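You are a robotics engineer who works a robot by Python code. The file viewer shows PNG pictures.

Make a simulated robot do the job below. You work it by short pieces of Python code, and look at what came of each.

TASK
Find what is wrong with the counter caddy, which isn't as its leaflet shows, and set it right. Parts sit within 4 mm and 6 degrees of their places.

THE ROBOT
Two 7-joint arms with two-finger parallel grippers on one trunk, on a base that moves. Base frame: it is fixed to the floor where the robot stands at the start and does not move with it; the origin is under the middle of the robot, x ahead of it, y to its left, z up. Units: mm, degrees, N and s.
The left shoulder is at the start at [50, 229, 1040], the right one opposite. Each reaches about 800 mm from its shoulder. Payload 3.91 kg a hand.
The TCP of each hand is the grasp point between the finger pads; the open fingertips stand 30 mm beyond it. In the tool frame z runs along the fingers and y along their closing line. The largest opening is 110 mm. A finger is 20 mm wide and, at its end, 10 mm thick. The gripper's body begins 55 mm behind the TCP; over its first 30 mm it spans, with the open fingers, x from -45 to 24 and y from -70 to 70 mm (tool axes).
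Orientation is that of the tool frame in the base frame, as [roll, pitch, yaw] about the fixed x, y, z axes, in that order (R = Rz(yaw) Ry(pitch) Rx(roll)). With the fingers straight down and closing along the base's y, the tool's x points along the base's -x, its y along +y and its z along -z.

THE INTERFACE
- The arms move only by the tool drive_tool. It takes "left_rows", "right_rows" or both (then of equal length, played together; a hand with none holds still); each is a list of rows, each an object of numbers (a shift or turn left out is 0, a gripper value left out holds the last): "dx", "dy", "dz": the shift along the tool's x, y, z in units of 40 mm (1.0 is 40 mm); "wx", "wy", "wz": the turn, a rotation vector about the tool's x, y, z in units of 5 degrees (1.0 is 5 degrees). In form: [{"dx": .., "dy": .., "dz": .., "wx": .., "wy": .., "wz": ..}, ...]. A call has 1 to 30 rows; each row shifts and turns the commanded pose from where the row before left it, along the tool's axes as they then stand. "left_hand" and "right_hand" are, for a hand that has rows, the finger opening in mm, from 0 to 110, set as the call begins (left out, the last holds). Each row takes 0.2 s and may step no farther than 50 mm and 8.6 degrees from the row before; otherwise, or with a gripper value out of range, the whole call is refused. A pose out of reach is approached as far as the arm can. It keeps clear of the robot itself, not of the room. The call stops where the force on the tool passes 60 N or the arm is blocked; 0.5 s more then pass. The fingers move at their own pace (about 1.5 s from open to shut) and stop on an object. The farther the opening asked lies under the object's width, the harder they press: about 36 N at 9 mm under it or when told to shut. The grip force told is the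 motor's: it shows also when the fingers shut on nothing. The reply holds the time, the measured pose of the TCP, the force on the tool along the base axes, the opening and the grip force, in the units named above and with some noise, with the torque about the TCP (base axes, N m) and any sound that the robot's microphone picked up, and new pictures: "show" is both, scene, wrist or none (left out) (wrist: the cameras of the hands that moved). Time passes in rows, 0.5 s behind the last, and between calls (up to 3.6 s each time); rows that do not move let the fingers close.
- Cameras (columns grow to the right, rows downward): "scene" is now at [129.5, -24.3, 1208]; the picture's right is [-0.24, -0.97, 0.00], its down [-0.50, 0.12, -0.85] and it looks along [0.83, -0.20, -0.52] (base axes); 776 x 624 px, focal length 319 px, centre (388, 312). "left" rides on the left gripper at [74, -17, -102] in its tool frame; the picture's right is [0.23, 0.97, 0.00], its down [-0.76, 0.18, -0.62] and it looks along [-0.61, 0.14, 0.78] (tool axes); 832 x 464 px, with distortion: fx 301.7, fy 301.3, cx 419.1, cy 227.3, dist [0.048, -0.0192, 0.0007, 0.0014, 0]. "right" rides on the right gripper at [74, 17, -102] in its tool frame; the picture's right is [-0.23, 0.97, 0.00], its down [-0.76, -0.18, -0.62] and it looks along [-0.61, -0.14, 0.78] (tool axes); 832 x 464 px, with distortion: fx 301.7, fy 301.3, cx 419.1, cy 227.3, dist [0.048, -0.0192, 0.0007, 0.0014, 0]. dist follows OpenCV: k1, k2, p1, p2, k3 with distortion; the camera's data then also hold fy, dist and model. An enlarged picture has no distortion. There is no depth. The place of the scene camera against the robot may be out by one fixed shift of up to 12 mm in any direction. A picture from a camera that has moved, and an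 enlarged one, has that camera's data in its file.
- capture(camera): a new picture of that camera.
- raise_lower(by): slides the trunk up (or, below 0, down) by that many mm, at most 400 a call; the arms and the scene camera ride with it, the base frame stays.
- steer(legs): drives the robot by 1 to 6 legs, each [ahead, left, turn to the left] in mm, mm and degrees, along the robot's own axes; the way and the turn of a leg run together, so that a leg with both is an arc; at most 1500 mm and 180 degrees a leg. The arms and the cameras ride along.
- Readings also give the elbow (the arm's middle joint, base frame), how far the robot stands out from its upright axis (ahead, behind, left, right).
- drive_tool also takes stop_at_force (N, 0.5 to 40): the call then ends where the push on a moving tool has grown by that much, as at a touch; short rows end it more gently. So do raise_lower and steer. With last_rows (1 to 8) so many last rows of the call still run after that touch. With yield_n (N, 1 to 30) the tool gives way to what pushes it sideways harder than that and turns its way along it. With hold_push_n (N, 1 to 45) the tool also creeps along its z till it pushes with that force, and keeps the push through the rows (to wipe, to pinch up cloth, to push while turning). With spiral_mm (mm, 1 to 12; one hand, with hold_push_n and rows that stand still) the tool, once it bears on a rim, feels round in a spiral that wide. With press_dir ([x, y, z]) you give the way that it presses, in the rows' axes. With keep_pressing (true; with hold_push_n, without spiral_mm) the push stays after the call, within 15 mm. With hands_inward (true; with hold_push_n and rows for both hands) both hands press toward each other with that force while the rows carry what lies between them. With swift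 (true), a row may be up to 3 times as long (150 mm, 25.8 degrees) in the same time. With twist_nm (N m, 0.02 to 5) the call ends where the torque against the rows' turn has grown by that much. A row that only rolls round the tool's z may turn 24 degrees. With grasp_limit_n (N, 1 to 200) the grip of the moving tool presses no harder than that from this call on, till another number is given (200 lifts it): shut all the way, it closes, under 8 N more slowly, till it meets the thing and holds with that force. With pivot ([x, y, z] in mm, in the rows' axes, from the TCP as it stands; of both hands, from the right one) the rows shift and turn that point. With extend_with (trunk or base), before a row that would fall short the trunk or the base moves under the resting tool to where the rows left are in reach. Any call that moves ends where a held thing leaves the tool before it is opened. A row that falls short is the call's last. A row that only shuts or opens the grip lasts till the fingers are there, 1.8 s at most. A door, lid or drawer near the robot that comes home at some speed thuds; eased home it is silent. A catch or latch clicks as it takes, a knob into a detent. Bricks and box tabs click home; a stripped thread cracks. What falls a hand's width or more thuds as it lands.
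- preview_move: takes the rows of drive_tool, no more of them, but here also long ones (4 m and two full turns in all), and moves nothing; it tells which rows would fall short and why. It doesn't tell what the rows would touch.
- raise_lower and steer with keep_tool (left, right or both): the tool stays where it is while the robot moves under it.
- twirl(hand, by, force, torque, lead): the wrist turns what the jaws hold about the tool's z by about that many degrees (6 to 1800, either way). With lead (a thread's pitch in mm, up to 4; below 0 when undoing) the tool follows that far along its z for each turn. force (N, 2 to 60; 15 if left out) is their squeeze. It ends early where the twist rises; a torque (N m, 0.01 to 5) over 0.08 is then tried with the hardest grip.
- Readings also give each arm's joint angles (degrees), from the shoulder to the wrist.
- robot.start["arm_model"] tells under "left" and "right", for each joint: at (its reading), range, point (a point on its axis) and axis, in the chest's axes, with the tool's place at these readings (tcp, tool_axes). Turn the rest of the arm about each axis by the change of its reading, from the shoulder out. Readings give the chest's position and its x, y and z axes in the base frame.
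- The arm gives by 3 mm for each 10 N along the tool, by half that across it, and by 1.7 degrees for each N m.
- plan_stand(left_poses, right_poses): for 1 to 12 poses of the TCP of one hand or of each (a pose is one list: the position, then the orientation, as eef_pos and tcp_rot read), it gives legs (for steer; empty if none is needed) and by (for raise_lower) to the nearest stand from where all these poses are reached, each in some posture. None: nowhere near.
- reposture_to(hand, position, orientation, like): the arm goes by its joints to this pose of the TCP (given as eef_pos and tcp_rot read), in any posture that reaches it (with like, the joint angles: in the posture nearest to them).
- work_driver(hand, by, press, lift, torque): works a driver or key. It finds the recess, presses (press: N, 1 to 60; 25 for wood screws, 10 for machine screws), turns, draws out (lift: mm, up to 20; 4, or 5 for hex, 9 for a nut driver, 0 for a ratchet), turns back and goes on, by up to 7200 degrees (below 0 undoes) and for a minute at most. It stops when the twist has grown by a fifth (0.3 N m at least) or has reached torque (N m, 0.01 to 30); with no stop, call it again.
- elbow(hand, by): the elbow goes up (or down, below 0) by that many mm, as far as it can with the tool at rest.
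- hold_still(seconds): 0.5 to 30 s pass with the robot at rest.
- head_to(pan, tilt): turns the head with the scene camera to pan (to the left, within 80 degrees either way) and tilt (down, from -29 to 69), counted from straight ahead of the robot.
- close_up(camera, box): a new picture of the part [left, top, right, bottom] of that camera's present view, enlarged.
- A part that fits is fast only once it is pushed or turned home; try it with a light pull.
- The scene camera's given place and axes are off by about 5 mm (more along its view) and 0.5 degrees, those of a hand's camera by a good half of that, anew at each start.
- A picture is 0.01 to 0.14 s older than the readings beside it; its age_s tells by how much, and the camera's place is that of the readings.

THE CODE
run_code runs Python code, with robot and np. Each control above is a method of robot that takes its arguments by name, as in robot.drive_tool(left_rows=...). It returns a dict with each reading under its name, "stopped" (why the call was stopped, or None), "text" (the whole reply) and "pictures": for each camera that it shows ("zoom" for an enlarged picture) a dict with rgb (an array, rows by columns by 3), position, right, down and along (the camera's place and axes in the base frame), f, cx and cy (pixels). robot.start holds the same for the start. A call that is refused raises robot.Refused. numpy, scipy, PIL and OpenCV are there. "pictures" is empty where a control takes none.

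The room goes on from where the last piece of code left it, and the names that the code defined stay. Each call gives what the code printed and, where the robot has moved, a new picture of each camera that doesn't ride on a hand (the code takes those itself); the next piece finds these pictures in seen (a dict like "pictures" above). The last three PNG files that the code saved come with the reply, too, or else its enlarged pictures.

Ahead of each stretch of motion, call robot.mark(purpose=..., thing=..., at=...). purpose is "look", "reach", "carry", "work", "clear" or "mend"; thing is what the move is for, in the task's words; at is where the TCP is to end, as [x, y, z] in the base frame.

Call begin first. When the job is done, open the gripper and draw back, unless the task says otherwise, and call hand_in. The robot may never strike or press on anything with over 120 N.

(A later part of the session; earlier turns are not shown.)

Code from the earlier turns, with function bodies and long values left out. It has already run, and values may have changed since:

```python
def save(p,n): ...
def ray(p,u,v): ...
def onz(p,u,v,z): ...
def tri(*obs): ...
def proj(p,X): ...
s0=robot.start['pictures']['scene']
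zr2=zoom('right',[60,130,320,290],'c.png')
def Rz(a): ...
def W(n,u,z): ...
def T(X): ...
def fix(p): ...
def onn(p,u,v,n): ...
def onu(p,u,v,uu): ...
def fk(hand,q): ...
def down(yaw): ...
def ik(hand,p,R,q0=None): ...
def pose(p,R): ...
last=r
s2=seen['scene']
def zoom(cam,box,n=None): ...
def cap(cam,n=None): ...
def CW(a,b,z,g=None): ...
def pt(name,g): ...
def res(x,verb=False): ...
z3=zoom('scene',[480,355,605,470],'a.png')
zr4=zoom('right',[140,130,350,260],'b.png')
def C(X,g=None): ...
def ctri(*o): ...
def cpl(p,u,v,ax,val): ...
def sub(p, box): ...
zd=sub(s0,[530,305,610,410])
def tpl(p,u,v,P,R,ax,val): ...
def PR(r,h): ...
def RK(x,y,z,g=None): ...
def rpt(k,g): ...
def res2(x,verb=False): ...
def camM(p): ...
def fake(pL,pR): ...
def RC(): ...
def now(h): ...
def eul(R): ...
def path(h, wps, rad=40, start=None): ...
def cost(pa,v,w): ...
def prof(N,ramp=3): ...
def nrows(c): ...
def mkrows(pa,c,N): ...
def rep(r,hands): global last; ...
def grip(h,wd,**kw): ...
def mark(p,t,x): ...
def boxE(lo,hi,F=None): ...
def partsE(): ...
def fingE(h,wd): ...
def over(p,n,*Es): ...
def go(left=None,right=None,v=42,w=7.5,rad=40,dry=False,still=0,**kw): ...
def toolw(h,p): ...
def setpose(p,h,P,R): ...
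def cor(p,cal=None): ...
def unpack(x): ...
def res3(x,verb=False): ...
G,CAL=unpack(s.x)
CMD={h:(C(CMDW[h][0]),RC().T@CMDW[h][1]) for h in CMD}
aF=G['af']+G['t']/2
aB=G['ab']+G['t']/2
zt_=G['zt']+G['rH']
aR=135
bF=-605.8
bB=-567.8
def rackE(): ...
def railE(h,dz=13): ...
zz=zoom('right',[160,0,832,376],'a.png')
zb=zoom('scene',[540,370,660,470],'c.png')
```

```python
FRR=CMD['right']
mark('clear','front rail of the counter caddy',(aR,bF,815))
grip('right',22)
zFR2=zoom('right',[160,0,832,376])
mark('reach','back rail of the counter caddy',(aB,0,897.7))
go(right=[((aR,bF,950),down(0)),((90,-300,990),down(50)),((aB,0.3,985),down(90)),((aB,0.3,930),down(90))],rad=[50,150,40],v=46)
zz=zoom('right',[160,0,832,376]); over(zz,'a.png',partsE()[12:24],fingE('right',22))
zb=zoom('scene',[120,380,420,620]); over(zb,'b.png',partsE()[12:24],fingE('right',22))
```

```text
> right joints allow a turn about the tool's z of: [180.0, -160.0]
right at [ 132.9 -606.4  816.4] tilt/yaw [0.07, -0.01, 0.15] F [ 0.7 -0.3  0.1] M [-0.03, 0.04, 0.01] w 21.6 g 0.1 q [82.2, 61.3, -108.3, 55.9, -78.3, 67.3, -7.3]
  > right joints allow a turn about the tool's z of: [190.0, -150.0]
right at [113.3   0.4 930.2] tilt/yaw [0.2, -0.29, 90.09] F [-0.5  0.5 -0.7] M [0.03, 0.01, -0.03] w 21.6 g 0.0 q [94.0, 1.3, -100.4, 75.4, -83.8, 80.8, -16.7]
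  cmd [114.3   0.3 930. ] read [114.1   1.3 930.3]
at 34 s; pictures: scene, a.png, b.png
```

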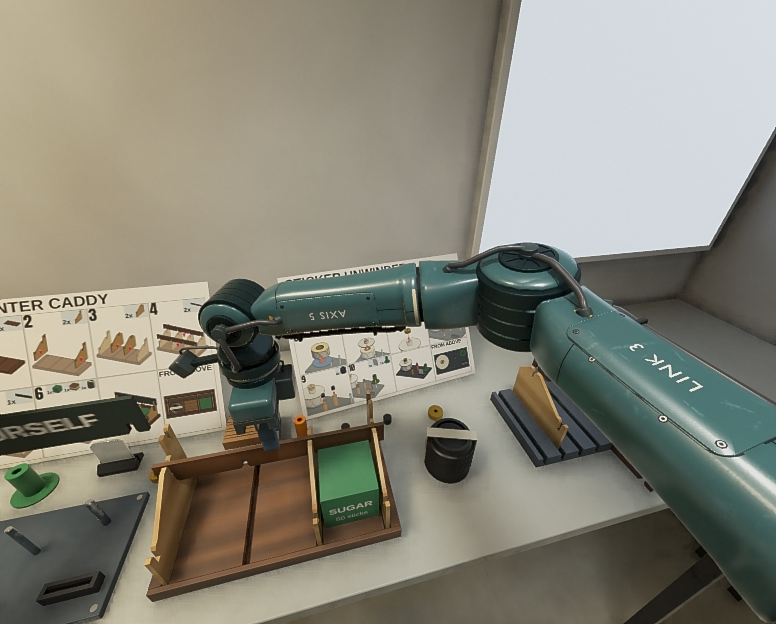

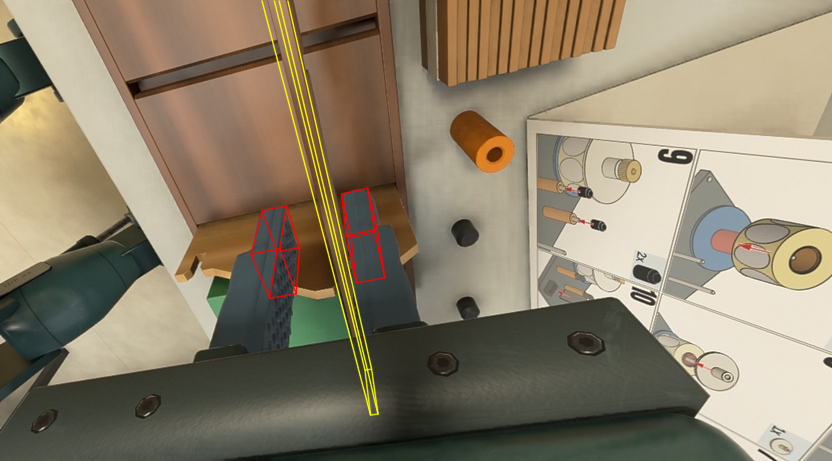

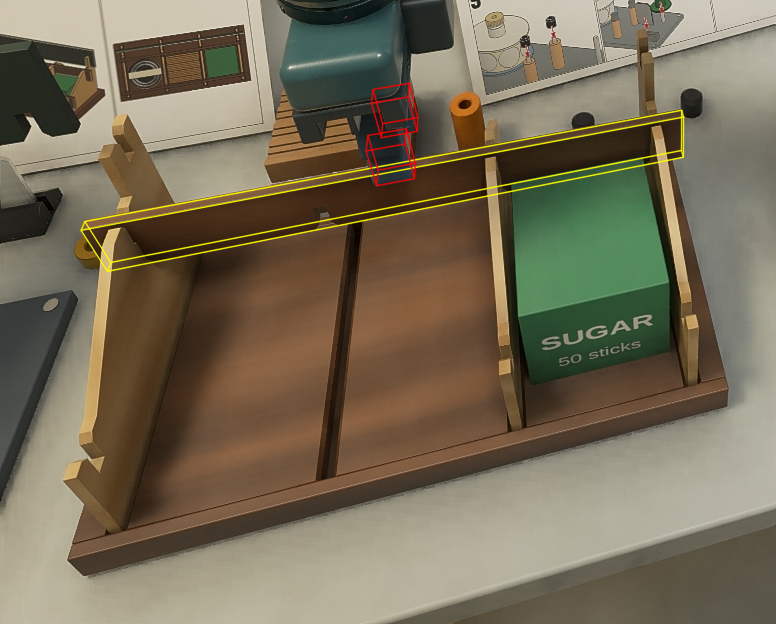

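```python
zgr=zoom('right',[240,0,500,145],'a.png'); zst4=zoom('right',[480,0,700,123],'b.png')
go(right=[((115.4,0,898),down(90))],v=18)
grip('right',0)
BR=CMD['right']; zBR=zoom('right',[160,0,832,376]); zBRs=zoom('scene',[120,380,420,620])
if 3.5<last['right_width']<7 and np.linalg.norm(last['right_contact_force'])<6:
    mark('carry','back rail of the counter caddy',(aB,0,940))
    go(right=[((115.4,0,940),down(90))],v=12,stop_at_force=10)
zb=zoom('scene',[120,380,420,620],'c.png')
```

```text
> right joints allow a turn about the tool's z of: [190.0, -150.0]
right at [114.4   0.1 897.7] tilt/yaw [0.13, -0.32, 90.11] F [ 0.5 -0.3  0. ] M [-0.01, -0.04, 0.03] w 21.6 g 0.0 q [90.9, 1.0, -102.4, 74.3, -86.0, 78.1, -17.1]
  cmd [115.4   0.  898. ] read [115.4  -0.  898.6]
  > right joints allow a turn about the tool's z of: [190.0, -150.0]
right at [114.6   0.1 897.6] tilt/yaw [0.12, -0.33, 90.1] F [0.  0.9 0. ] M [0.02, 0.02, -0.04] w 5.0 g 36.1 q [90.9, 1.0, -102.4, 74.2, -86.0, 78.1, -17.2]
  > right joints allow a turn about the tool's z of: [190.0, -150.0]
right at [114.4  -0.3 940.5] tilt/yaw [0.13, -0.37, 90.1] F [-0.1  0.3 -0.7] M [-0.02, 0.02, -0.02] w 5.0 g 36.4 q [94.7, 1.6, -99.6, 75.3, -83.3, 81.8, -17.1]
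  cmd [115.4   0.  940. ] read [115.3   1.4 940.3]
at 39 s; pictures: scene, a.png, b.png, c.png
```

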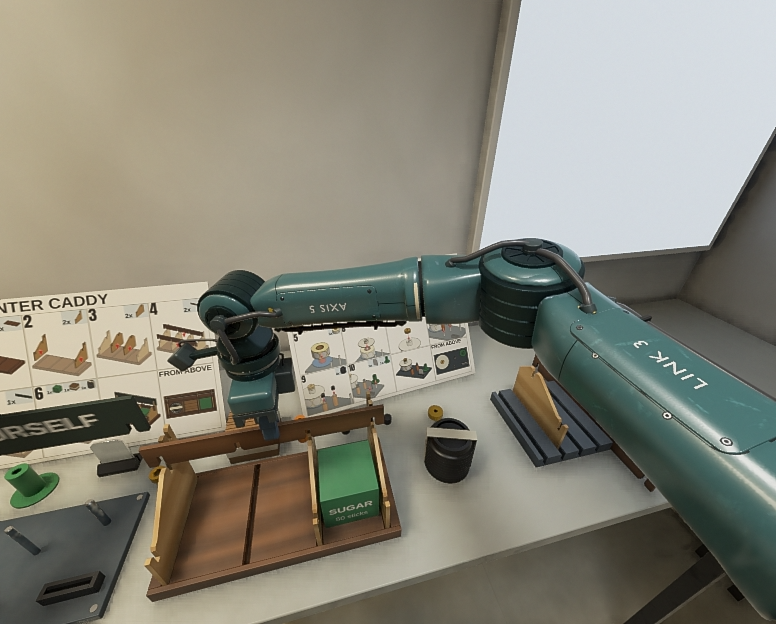

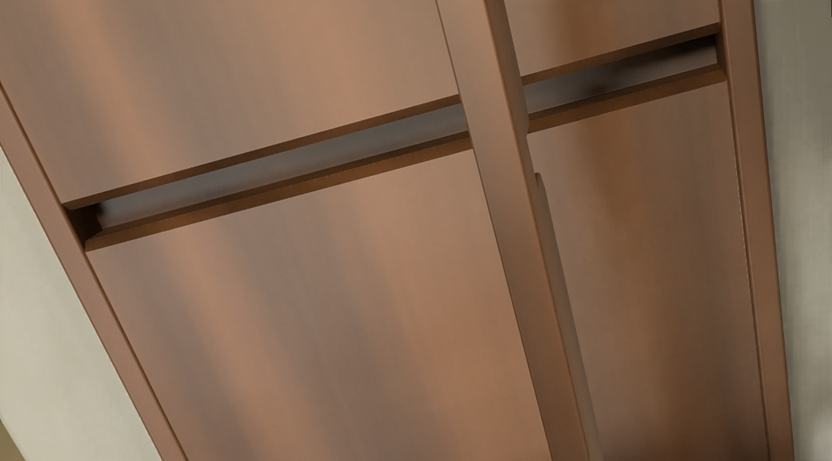

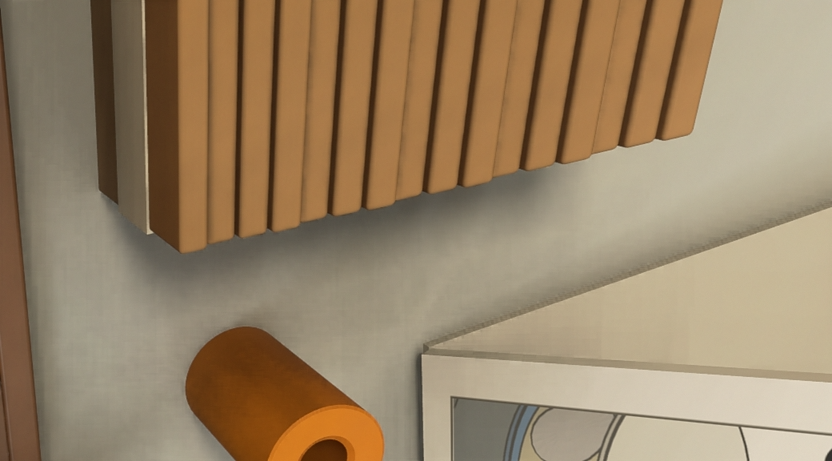

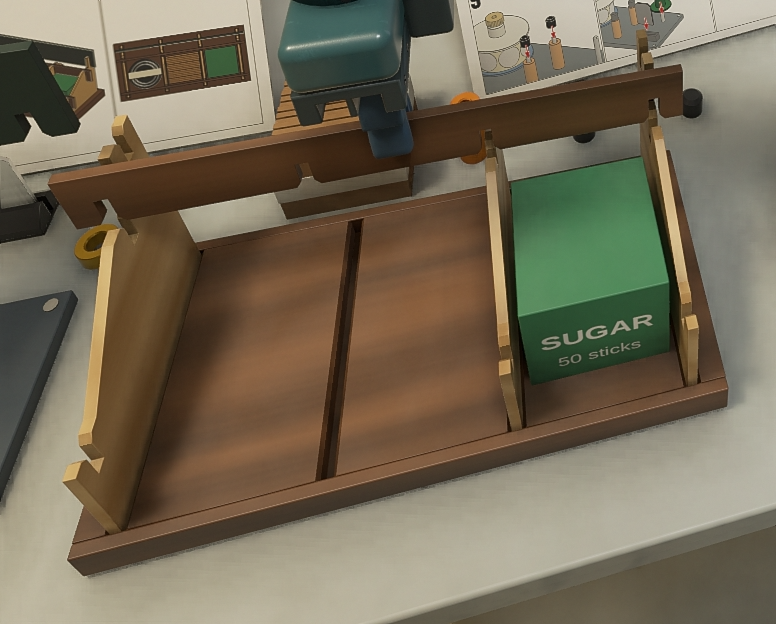

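```python
mark('carry','back rail of the counter caddy',(aR,bB,816))
go(right=[((95,-25,1000),down(90)),((85,-320,1003),down(47)),((aR,bB,980),down(0)),((aR,bB,852),down(0))],rad=[35,150,40],v=46)
zz=zoom('right',[160,0,832,376]); over(zz,'a.png',rackE(),railE('right'))
zb=zoom('scene',[480,330,690,500]); over(zb,'b.png',rackE(),railE('right'))
zopen=zoom('scene',[120,380,420,620],'c.png')
zt_=G['zt']+G['Hb']
print('groove',[cpl(zgr,*uv,2,zt_)[:2] for uv in [(61,203),(86,252),(719,22),(727,81)]])
```

```text
> right joints allow a turn about the tool's z of: [170.0, -170.0]
right at [ 133.5 -566.   853.2] tilt/yaw [-0.17, 0.06, 0.08] F [-1.  -0.1 -1. ] M [-0.02, 0.02, -0.02] w 5.0 g 35.3 q [89.3, 64.1, -109.8, 68.2, -82.6, 71.0, 3.0]
  cmd [ 135.  -567.8  852. ] read [ 135.4 -567.1  851.3]
groove [array([ 7.8, 55.3]), array([ 8. , 44.7]), array([158.3,  55. ]), array([158.6,  44.5])]
at 43 s; pictures: scene, a.png, b.png, c.png
```

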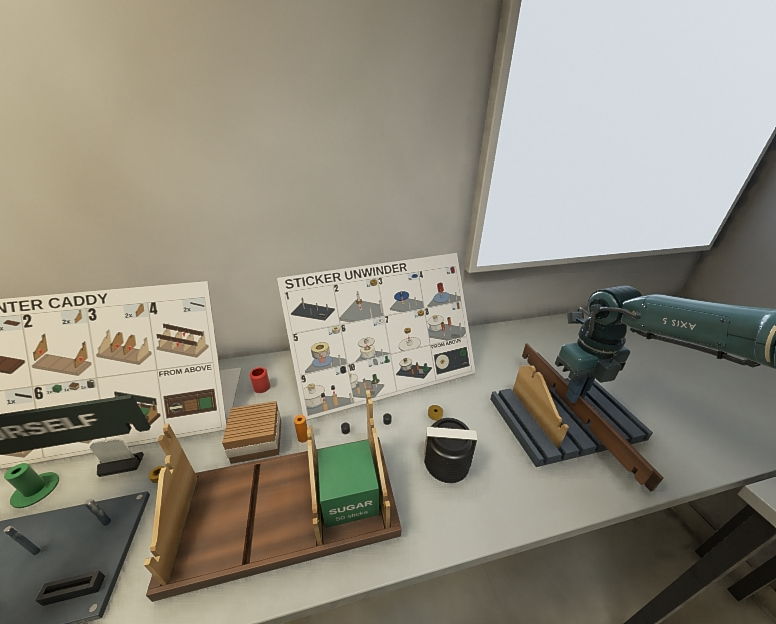

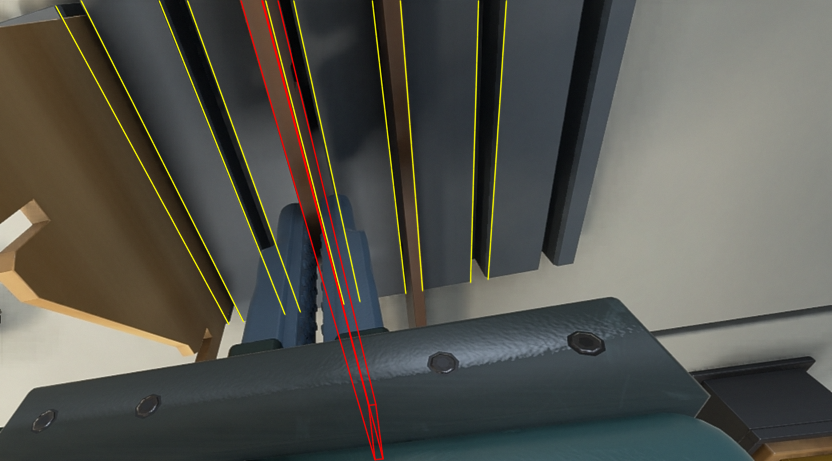

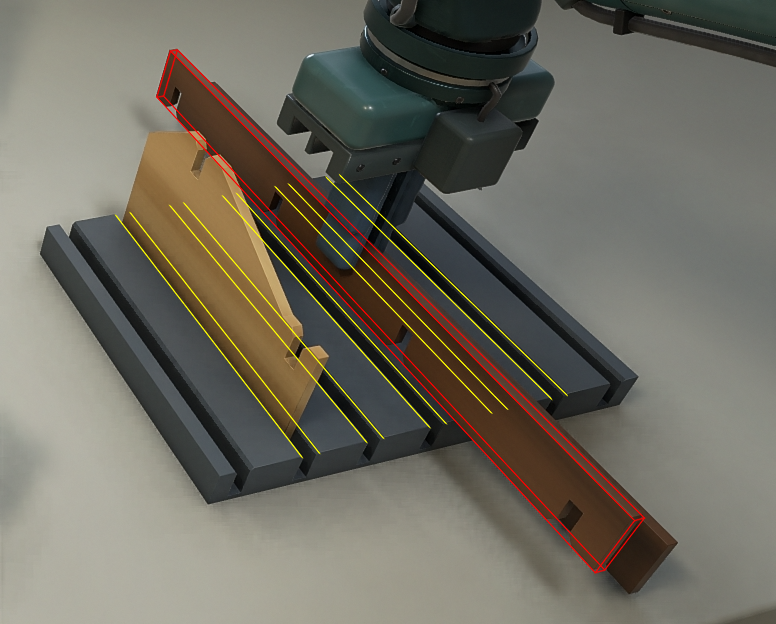

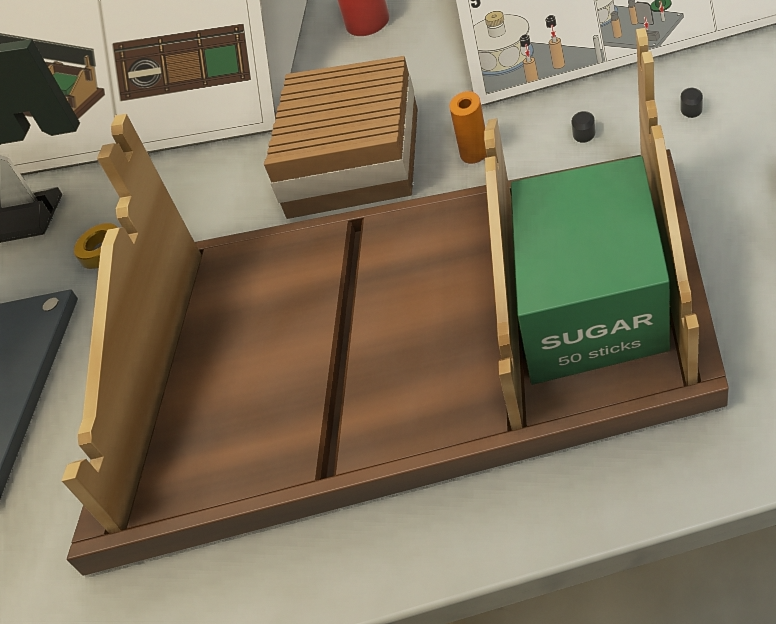

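```python
r=go(right=[((aR,bB-0.8,846),down(0)),((aR,bB-0.8,815.5),down(0))],v=12,rad=3,stop_at_force=4)
BRR=CMD['right']
if now('right')[0][2]<820:
    mark('clear','back rail of the counter caddy',BRR[0])
    grip('right',22)
    zBR2=zoom('right',[160,0,832,376])
    mark('reach','divider of the counter caddy',(148,-492.8,852))
    go(right=[((aR,bB,935),down(0)),((148,-492.8,935),down(0)),((148,-492.8,915),down(0))],rad=[25,15],v=35)
zz=zoom('right',[160,0,832,376]); over(zz,'a.png',rackE(),fingE('right',22))
zb=zoom('scene',[480,330,690,500],'b.png')
zdv=zoom('right',[300,0,460,90],'c.png')
```

```text
> right joints allow a turn about the tool's z of: [170.0, -170.0]
right at [ 134.6 -566.8  816.5] tilt/yaw [-0.15, -0.11, 0.01] F [-0.1 -0.5  0.4] M [0.01, -0.08, 0.0] w 5.0 g 35.9 q [84.4, 62.2, -109.8, 65.0, -81.7, 66.5, 1.7]
  cmd [ 135.  -568.6  815.5] read [ 133.3 -567.9  817.2]
  > right joints allow a turn about the tool's z of: [170.0, -170.0]
right at [ 132.5 -567.5  815.8] tilt/yaw [-0.3, -0.1, 0.09] F [-0.3 -0.1  0.7] M [-0.02, -0.0, 0.0] w 22.0 g 0.0 q [84.3, 62.1, -109.8, 65.0, -81.7, 66.3, 1.7]
  > right joints allow a turn about the tool's z of: [150.0, -180.0]
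right at [ 147.3 -491.8  915.8] tilt/yaw [-0.25, -0.15, 0.07] F [0.6 0.3 0.4] M [0.01, 0.02, -0.01] w 22.0 g 0.1 q [96.7, 62.0, -107.6, 79.3, -84.9, 79.2, 16.5]
  cmd [ 148.  -492.8  915. ] read [ 149.2 -491.9  915.9]
at 48 s; pictures: scene, a.png, b.png, c.png
```

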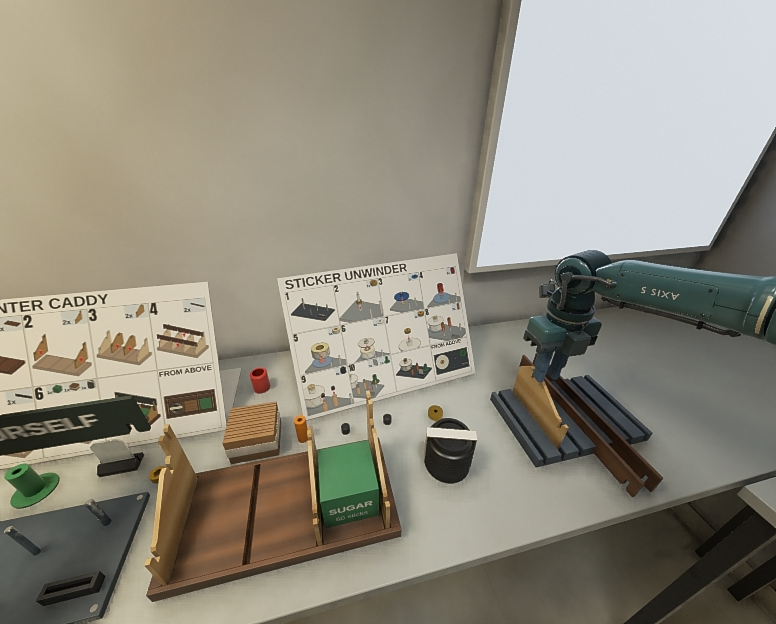

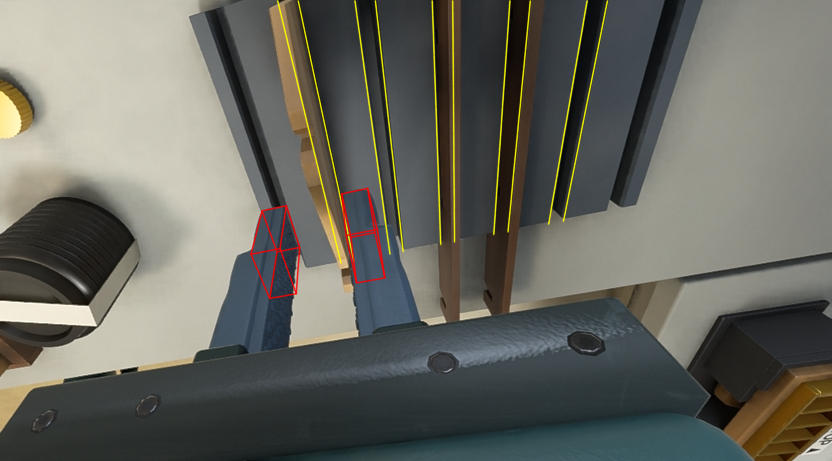

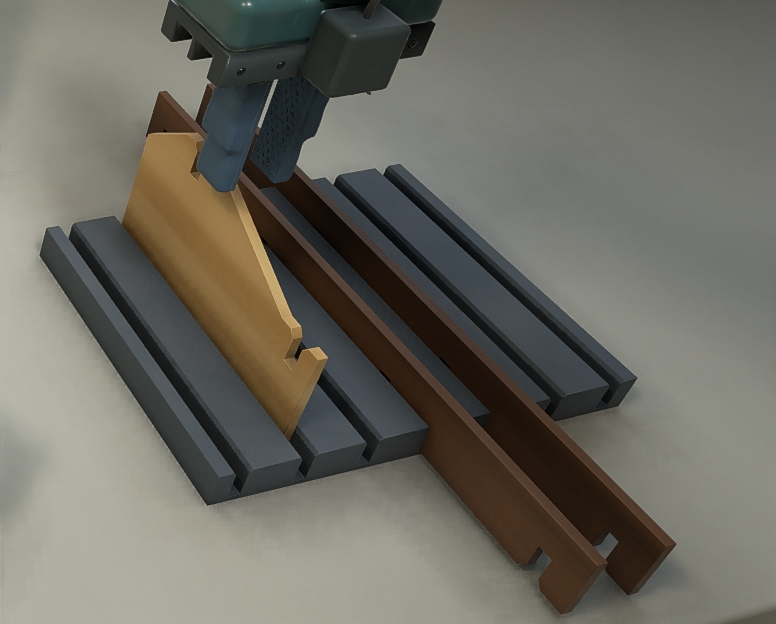

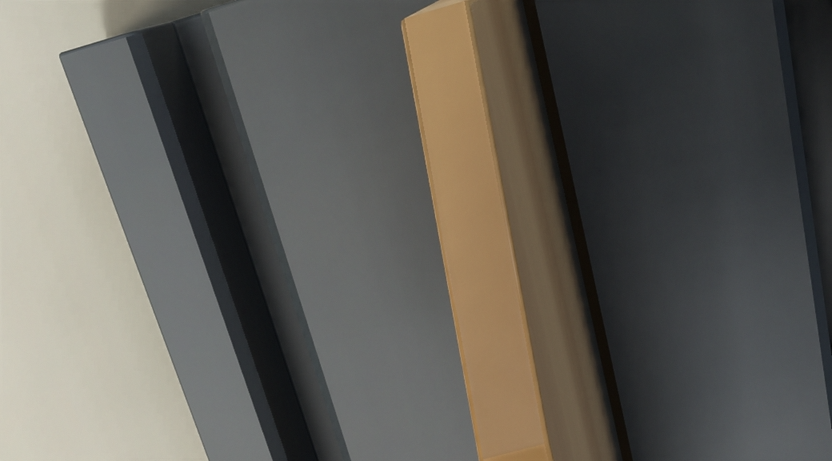

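```python
zlid=zoom('right',[110,140,310,300])
print('rear top',ctri((zdv,402,21),(z3,262,70),(zd,326,91)))
go(right=[((155,-493.2,895),down(0)),((155,-493.2,853),down(0))],v=22,rad=10)
grip('right',0)
DV=CMD['right']
zdv2=zoom('right',[300,0,460,90],'a.png')
zb=zoom('scene',[480,345,605,460],'b.png')
```

```text
rear top (array([ 217.6, -490. ,  854.1]), [0.0, 0.1, 0.1])
  > right joints allow a turn about the tool's z of: [160.0, -180.0]
right at [ 153.8 -493.   852.8] tilt/yaw [-0.17, -0.15, 0.06] F [-0.1  0.2  0.7] M [0.03, 0.01, -0.03] w 22.0 g 0.1 q [88.9, 58.9, -108.2, 74.2, -85.4, 71.4, 14.8]
  cmd [ 155.  -493.2  853. ] read [ 154.7 -493.   854.4]
  > right joints allow a turn about the tool's z of: [160.0, -180.0]
right at [ 153.9 -492.9  853. ] tilt/yaw [-0.19, -0.19, 0.07] F [-0.1 -0.3  0.5] M [-0.03, -0.05, -0.02] w 5.3 g 36.1 q [88.9, 58.9, -108.2, 74.2, -85.4, 71.3, 14.8]
at 50 s; pictures: scene, a.png, b.png
```

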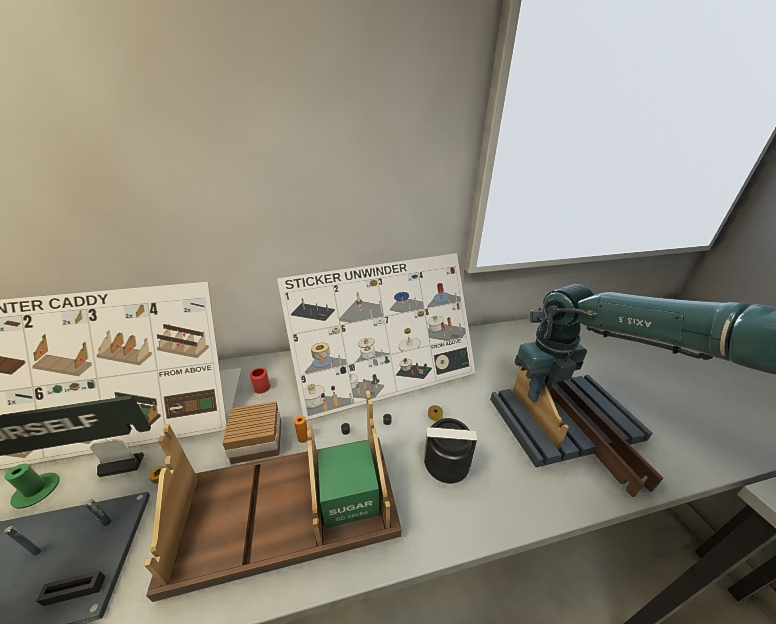

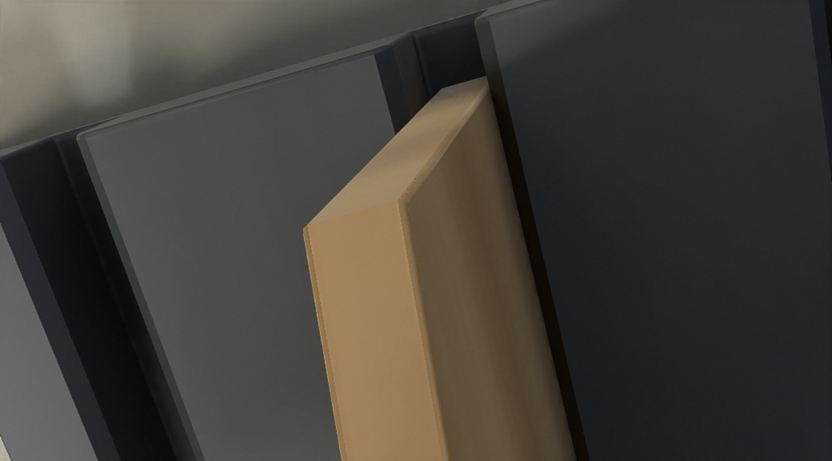

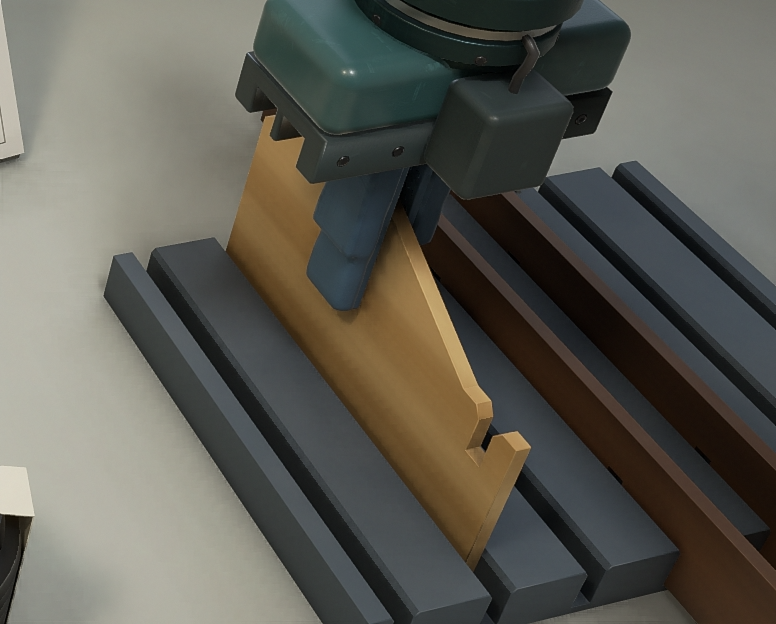

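```python
P,R=toolw('right',zdv2)
print([tpl(zdv2,*uv,P,R,2,88.5) for uv in[(442,89),(486,77)]],[tpl(zdv2,*uv,P,R,2,-1.1) for uv in[(304,229),(402,201)]])
mark('carry','divider of the counter caddy',(94.5,49.9,858))
r=go(right=[((155,-493.2,880),down(0))],v=12,stop_at_force=8)
if not r['stopped']:
    go(right=[((150,-493.2,1040),down(0)),((94.8,49.9,1040),down(0)),((94.8,49.9,880),down(0))],rad=[110,70],v=44)
def divE():
    P,R=toolw('right',cap('right')); return boxE((-86,-2.65,14),(63.6,2.65,88.5),lambda x:P+R@x)
grE=boxE((7.9,44.6,783.7),(158.4,55.2,783.8))
zdv3=zoom('right',[300,0,460,90],'a.png')
zb=zoom('scene',[190,440,330,590],'b.png'); over(zb,'c.png',grE,divE())
```

```text
[array([63.6, -2.8, 88.5]), array([63.5,  1.7, 88.5])] [array([63.8, -2.7, -1.1]), array([63.8,  2.9, -1.1])]
  > right joints allow a turn about the tool's z of: [150.0, -180.0]
right at [ 154.1 -494.3  880.4] tilt/yaw [-0.36, -0.08, 0.07] F [-0.4 -0.1  0.4] M [0.03, -0.03, -0.01] w 5.2 g 36.5 q [93.6, 59.7, -110.1, 75.9, -84.1, 74.1, 15.1]
  cmd [ 155.  -493.2  880. ] read [ 155.9 -493.9  880.5]
STOPPED stopped in row 5 (right hand): the held thing left the tool; the commanded pose is now the measured one
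  > right joints allow a turn about the tool's z of: [150.0, -190.0]
  > stopped in row 5 (right hand): the held thing left the tool; the commanded pose is now the measured one
right at [ 148.  -478.   993.6] tilt/yaw [-0.25, -0.11, -0.0] F [ 0.5 -0.4  0. ] M [0.04, -0.0, -0.01] w 0.1 g 28.4 q [104.7, 61.7, -104.8, 81.0, -83.1, 89.3, 18.4]
  cmd [ 149.9 -478.3  996.1] read [ 148.6 -479.1  992.8]
at 53 s; pictures: scene, a.png, b.png, c.png
```

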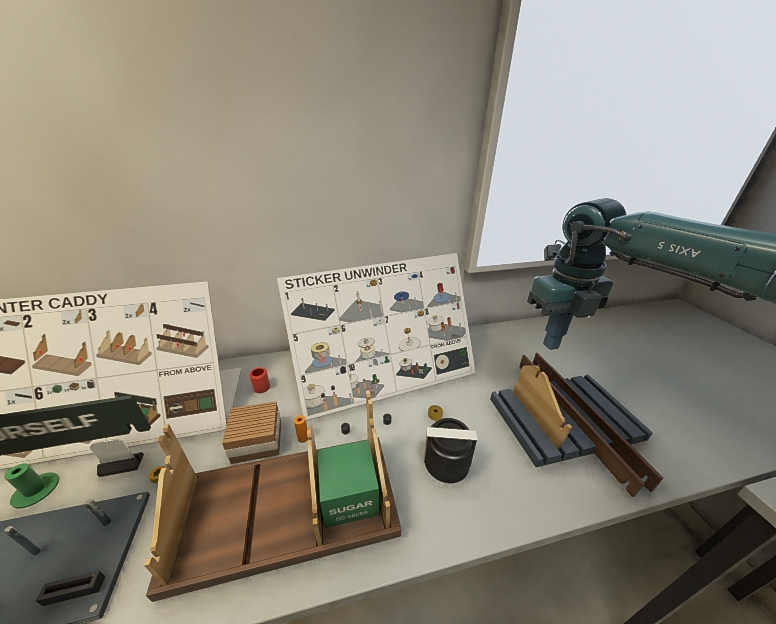

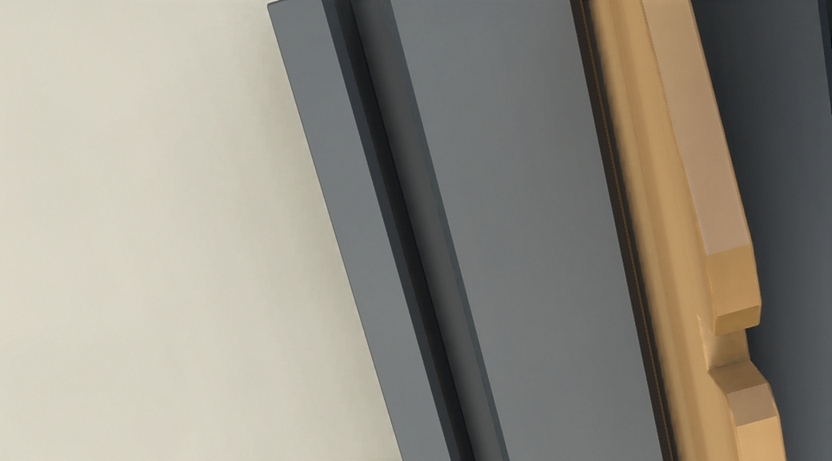

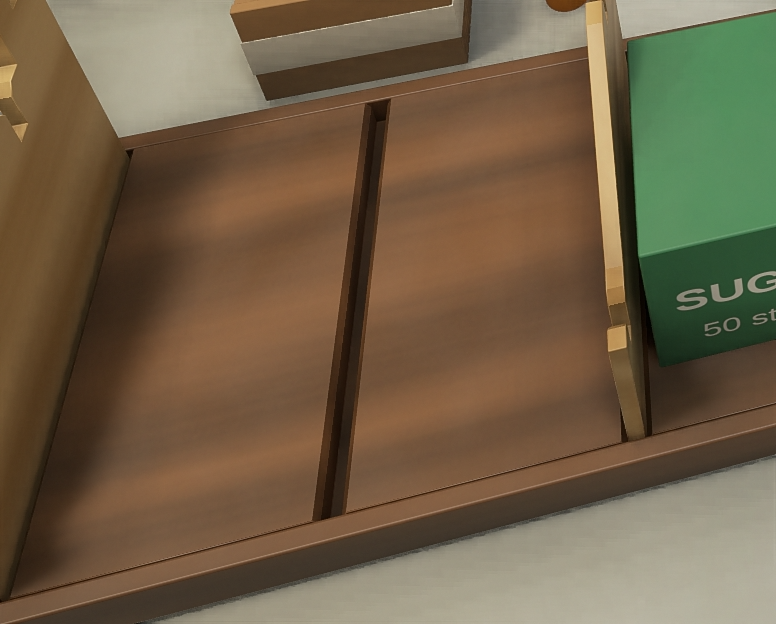

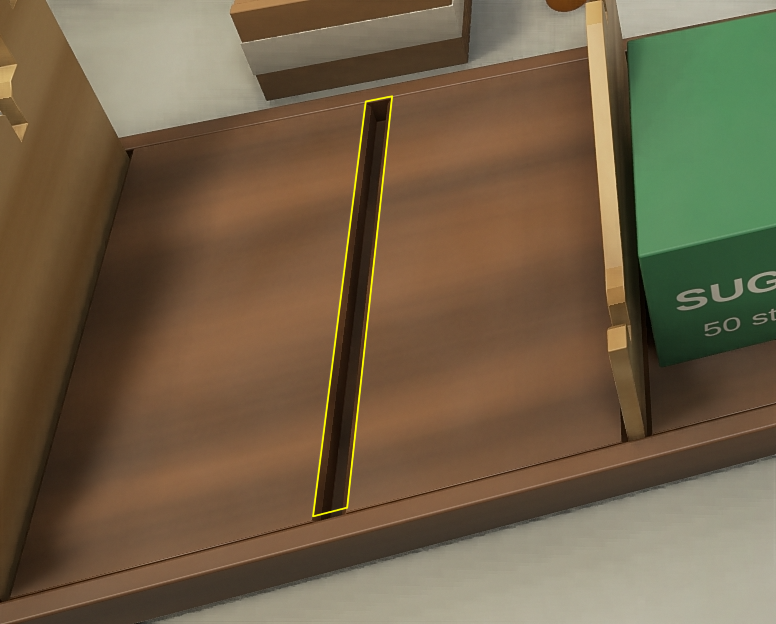

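```python
print(last['text'])
z6=zoom('scene',[480,355,605,470],'a.png')
z7=zoom('right',[260,0,660,224],'b.png')
z8=zoom('scene',[510,270,630,370],'c.png')
```

```text
time: 53.2
left_eef_pos: [899.6, 255.6, 1011.6]
left_tcp_rot: [-180.0, 0.0, 60.2]
left_contact_force: [0.2, -0.9, -0.4]
left_ft_torque: [0.01, 0.01, -0.02]
left_width: 5.6
left_gripper_force: 36.4
left_joint angles: [93.4, 63.2, -84.9, 89.6, 91.5, -98.2, -63.4]
left_elbow: [719.4, 487.5, 1156.2]
right_eef_pos: [518.1, -448.6, 992.8]
right_tcp_rot: [179.8, -0.1, -29.9]
right_contact_force: [0.2, -0.6, 0.0]
right_ft_torque: [0.03, -0.02, -0.01]
right_width: 0.1
right_gripper_force: 28.4
right_joint angles: [104.7, 61.7, -104.8, 81.0, -83.1, 89.3, 18.4]
right_elbow: [231.0, -367.9, 1183.1]
right joints allow a turn about the tool's z of: [150.0, -190.0]
trunk travel left (down, up): [-367.0, 136.0]
robot x, y, heading: [291.5, 165.7, -29.9]
stands out: [602.0, 295.0, 557.0, 555.0]
chest position: [291.8, 163.9, 1147.1]
chest axes: [[0.8679, -0.4968, -0.0002], [0.4968, 0.8679, 0.0001], [0.0001, -0.0002, 1.0]]
head pan, tilt: [-13.6, 31.3]
stopped in row 5 (right hand): the held thing left the tool; the commanded pose is now the measured one
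at 53 s; pictures: a.png, b.png, c.png
```

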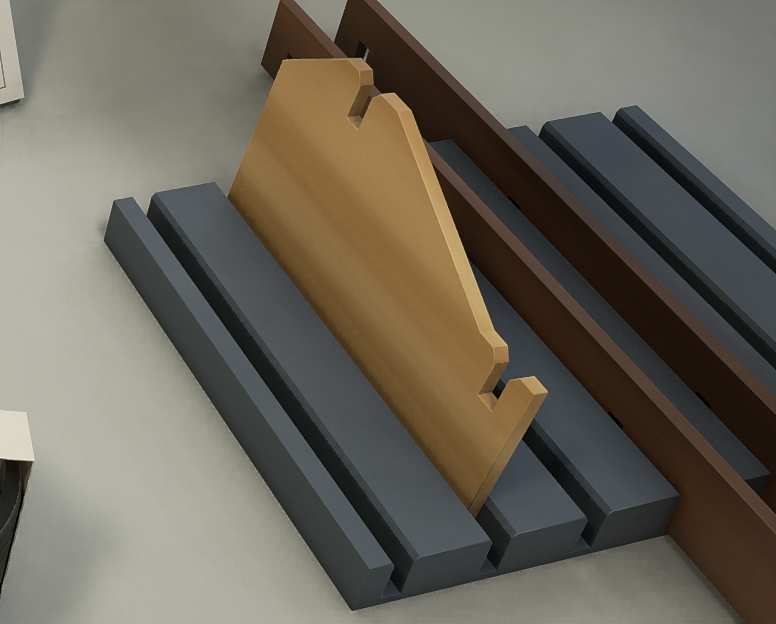

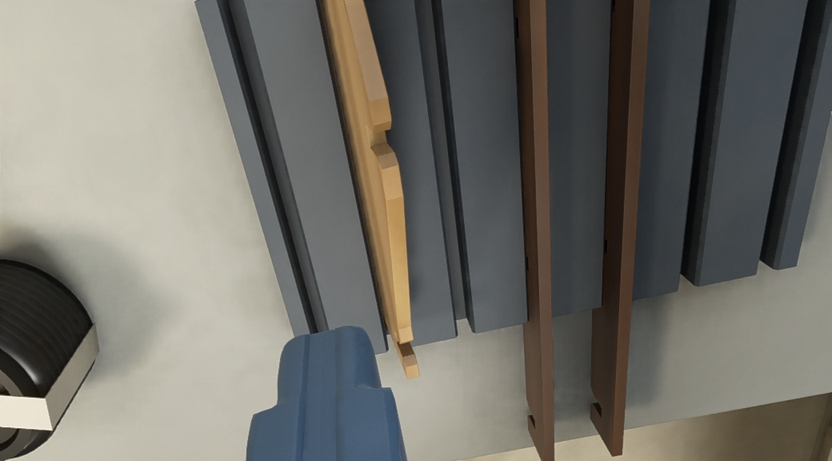

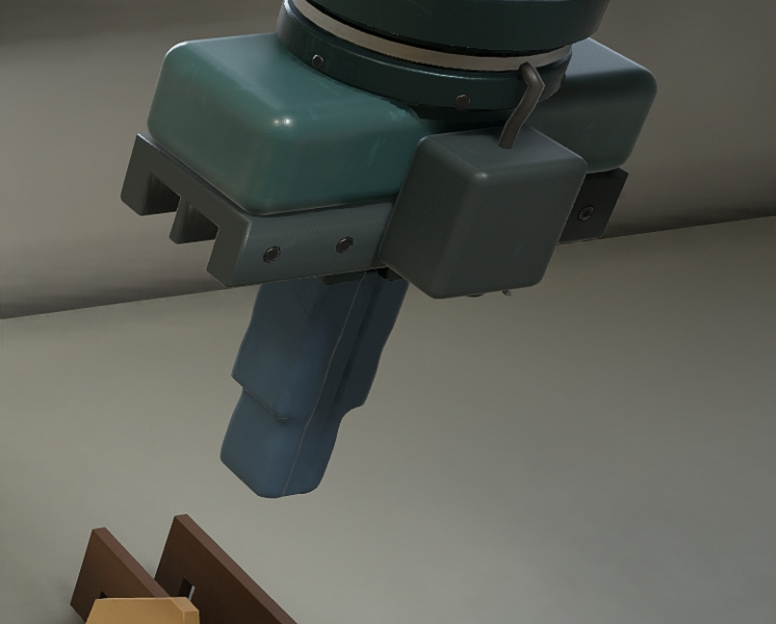

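```python
A=ctri((z6,398,113),(z7,382,199)); B=ctri((z6,411,111),(z7,402,195)); print(A,B)
print(ctri((z6,535,395),(z7,408,378)),ctri((z6,548,391),(z7,419,376)))
P,R=now('right'); CMD['right']=((P+C(last['right_eef_pos']))/2+[0.6,0,0],down(0))
bt=(A[0][1]+B[0][1])/2
mark('mend','divider of the counter caddy',(155,-494,848))
go(right=[((155,bt+3,930),down(0))],v=25,right_hand=34)
zz=zoom('right',[160,0,832,376],'a.png')
```

```text
(array([ 158.6, -498.3,  879.5]), [1.1, 1.1]) (array([ 158.6, -504.5,  879.1]), [0.6, 0.6])
(array([  66.6, -495.8,  839.6]), [0.5, 0.5]) (array([  66.7, -500.9,  839.9]), [0.4, 0.4])
  > right joints allow a turn about the tool's z of: [160.0, -180.0]
right at [ 154.4 -501.   929.7] tilt/yaw [-0.25, -0.17, 0.07] F [-0.8 -0.  -0.6] M [-0.02, -0.02, 0.02] w 33.6 g 0.1 q [97.1, 61.5, -106.0, 76.6, -84.6, 81.4, 14.4]
  cmd [ 155.  -498.4  930. ] read [ 155.1 -499.3  928.2]
at 55 s; pictures: scene, a.png
```

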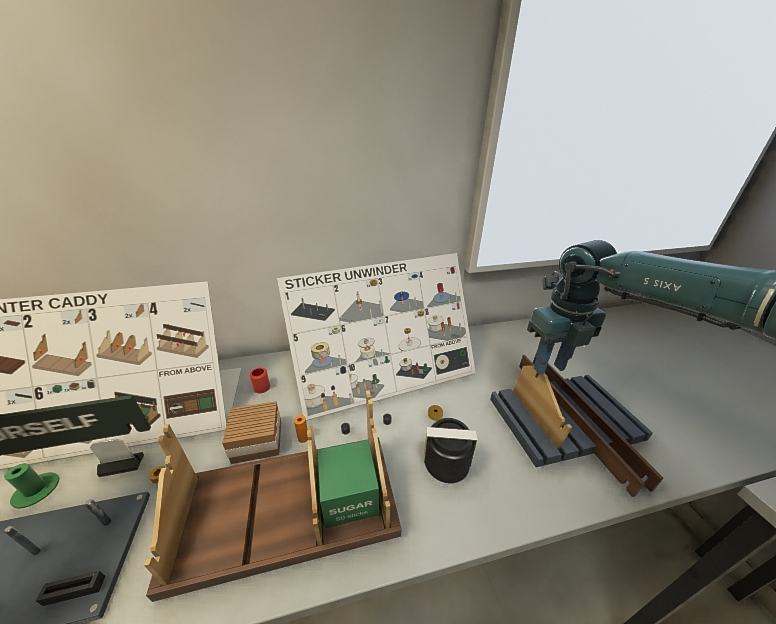

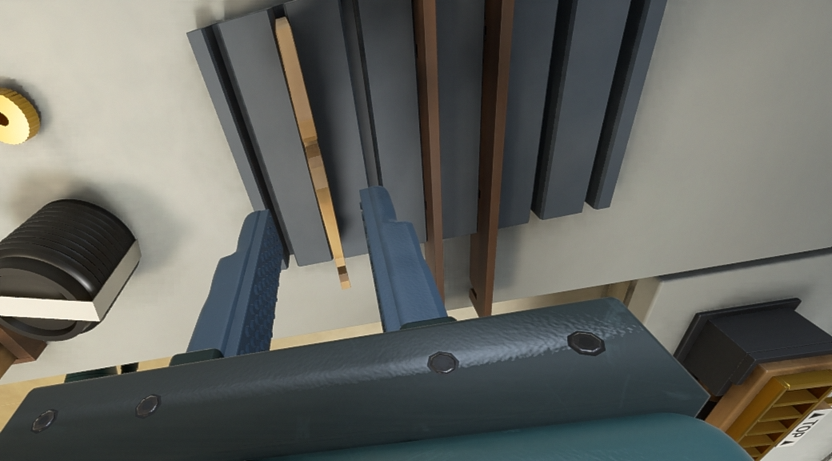

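```python
CMD['right']=(CMD['right'][0]+[0,-1.6,-0.8],down(0))
go(right=[((153,-494.5,900),down(0)),((153,-493,862),down(0))],v=22,rad=10)
grip('right',0)
zdv2=zoom('right',[300,0,460,90],'a.png')
mark('carry','divider of the counter caddy',(93,49.9,867))
r=go(right=[((153,-493,892),down(0))],v=12,stop_at_force=8)
zdv3=zoom('right',[300,0,460,90],'b.png')
zb=zoom('scene',[480,335,615,460],'c.png')
```

```text
> right joints allow a turn about the tool's z of: [150.0, -180.0]
right at [ 152.1 -493.9  861. ] tilt/yaw [-0.32, -0.01, 0.05] F [ 0.2  0.6 -0.7] M [-0.01, 0.03, -0.02] w 33.6 g 0.0 q [89.3, 59.9, -107.0, 75.7, -86.2, 72.9, 15.4]
  cmd [ 153. -493.  862.] read [ 151.7 -491.9  862.3]
  > right joints allow a turn about the tool's z of: [150.0, -180.0]
right at [ 152.3 -493.6  861.2] tilt/yaw [-0.33, -0.03, 0.06] F [-0.3 -0.2  0.9] M [0.02, 0.03, 0.0] w 5.2 g 36.3 q [89.3, 59.9, -107.0, 75.7, -86.1, 72.9, 15.4]
  > right joints allow a turn about the tool's z of: [150.0, -180.0]
right at [ 152.2 -492.9  892.8] tilt/yaw [-0.19, -0.03, 0.07] F [-0.6 -0.2 -0.6] M [-0.04, 0.0, -0.01] w 5.2 g 36.1 q [92.7, 60.4, -106.9, 76.6, -85.4, 76.3, 15.5]
  cmd [ 153. -493.  892.] read [ 154.  -493.3  891.8]
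at 59 s; pictures: scene, a.png, b.png, c.png
```

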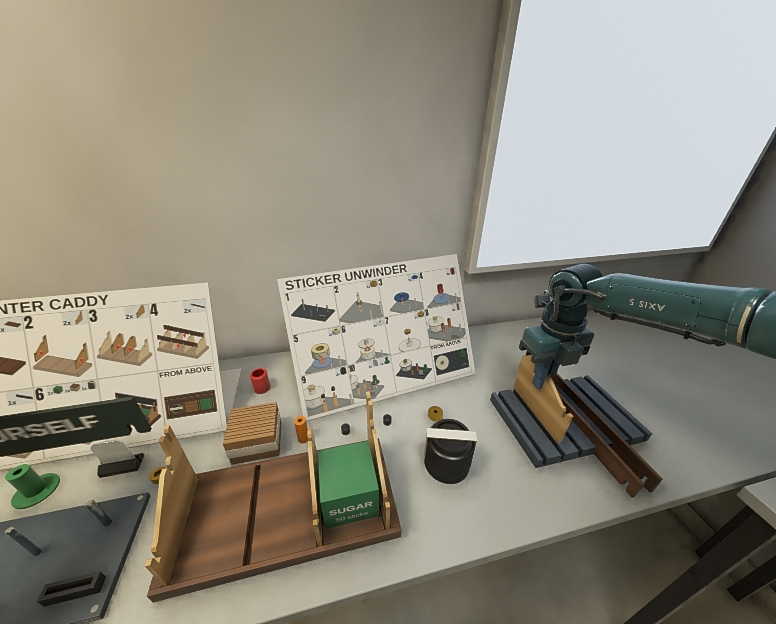

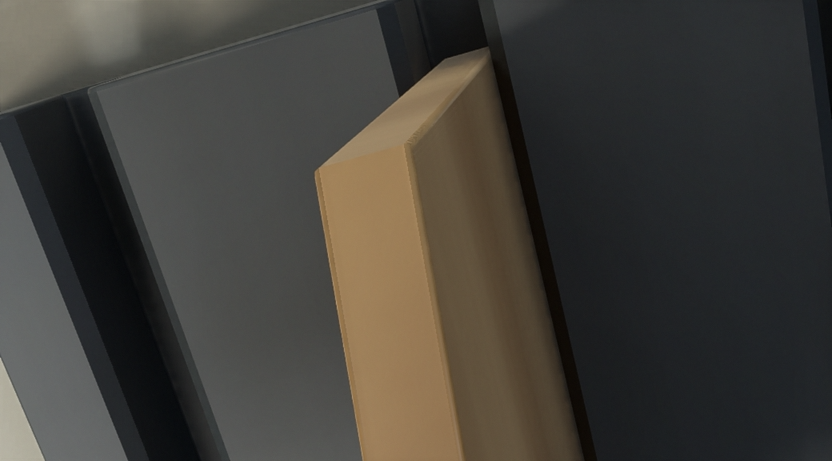

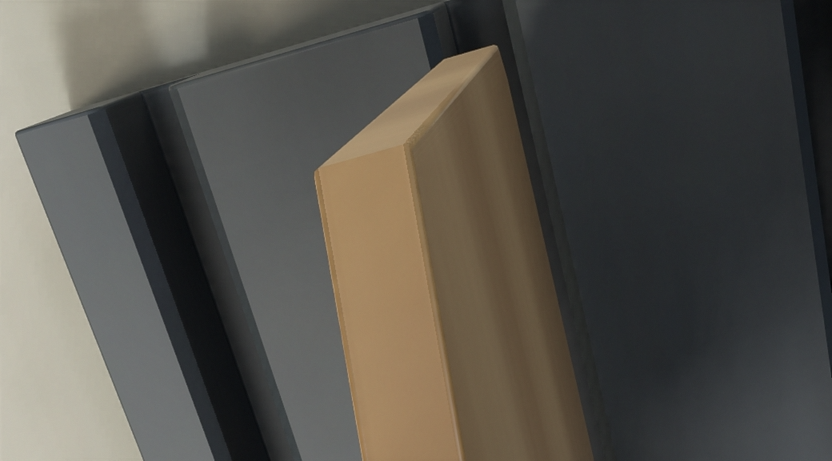

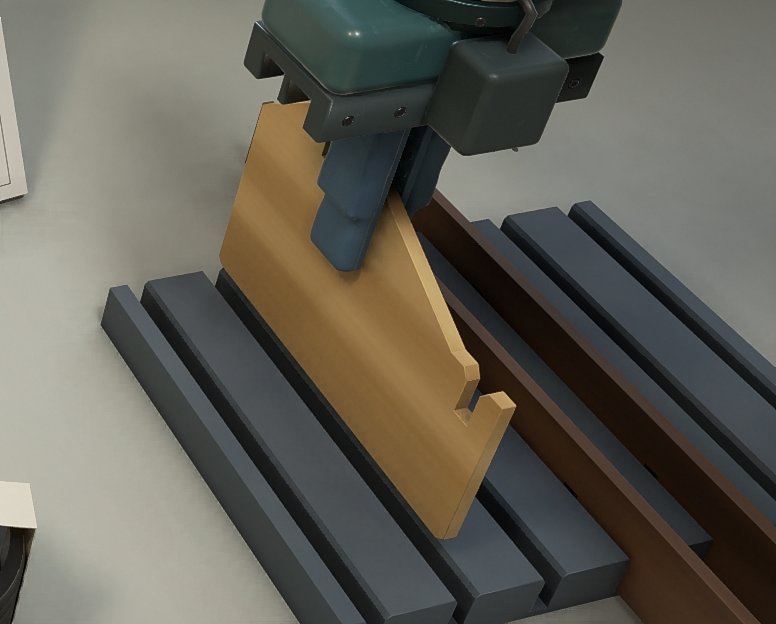

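```python
P,R=toolw('right',zdv3)
print([tpl(zdv3,*uv,P,R,2,94) for uv in[(444,60),(497,45)]],[tpl(zdv3,*uv,P,R,2,7.3) for uv in[(315,172),(408,145)]])
go(right=[((145,-490,1045),down(0)),((92.5,49.9,1048),down(0)),((92.5,49.9,888),down(0))],rad=[130,70],v=36)
def divE():
    P,R=toolw('right',cap('right')); return boxE((-84.5,-2.65,22),(65.2,2.65,97),lambda x:P+R@x)
zdv4=zoom('right',[300,0,460,90],'a.png')
zb=zoom('scene',[190,440,330,590],'b.png'); over(zb,'c.png',grE,divE())
```

```text
[array([65.6, -2.5, 94. ]), array([65.5,  3.1, 94. ])] [array([65.6, -2.7,  7.3]), array([65.6,  3. ,  7.3])]
  > right joints allow a turn about the tool's z of: [100.0, -240.0]
right at [ 93.8  53.6 885.1] tilt/yaw [-0.19, -0.13, 0.01] F [-0.6 -0.8  0. ] M [0.01, 0.0, 0.03] w 5.2 g 35.6 q [91.4, -9.0, -106.5, 67.5, -82.2, 75.4, 75.4]
  cmd [ 92.5  49.9 888. ] read [ 93.   53.8 885.2]
at 65 s; pictures: scene, a.png, b.png, c.png
```

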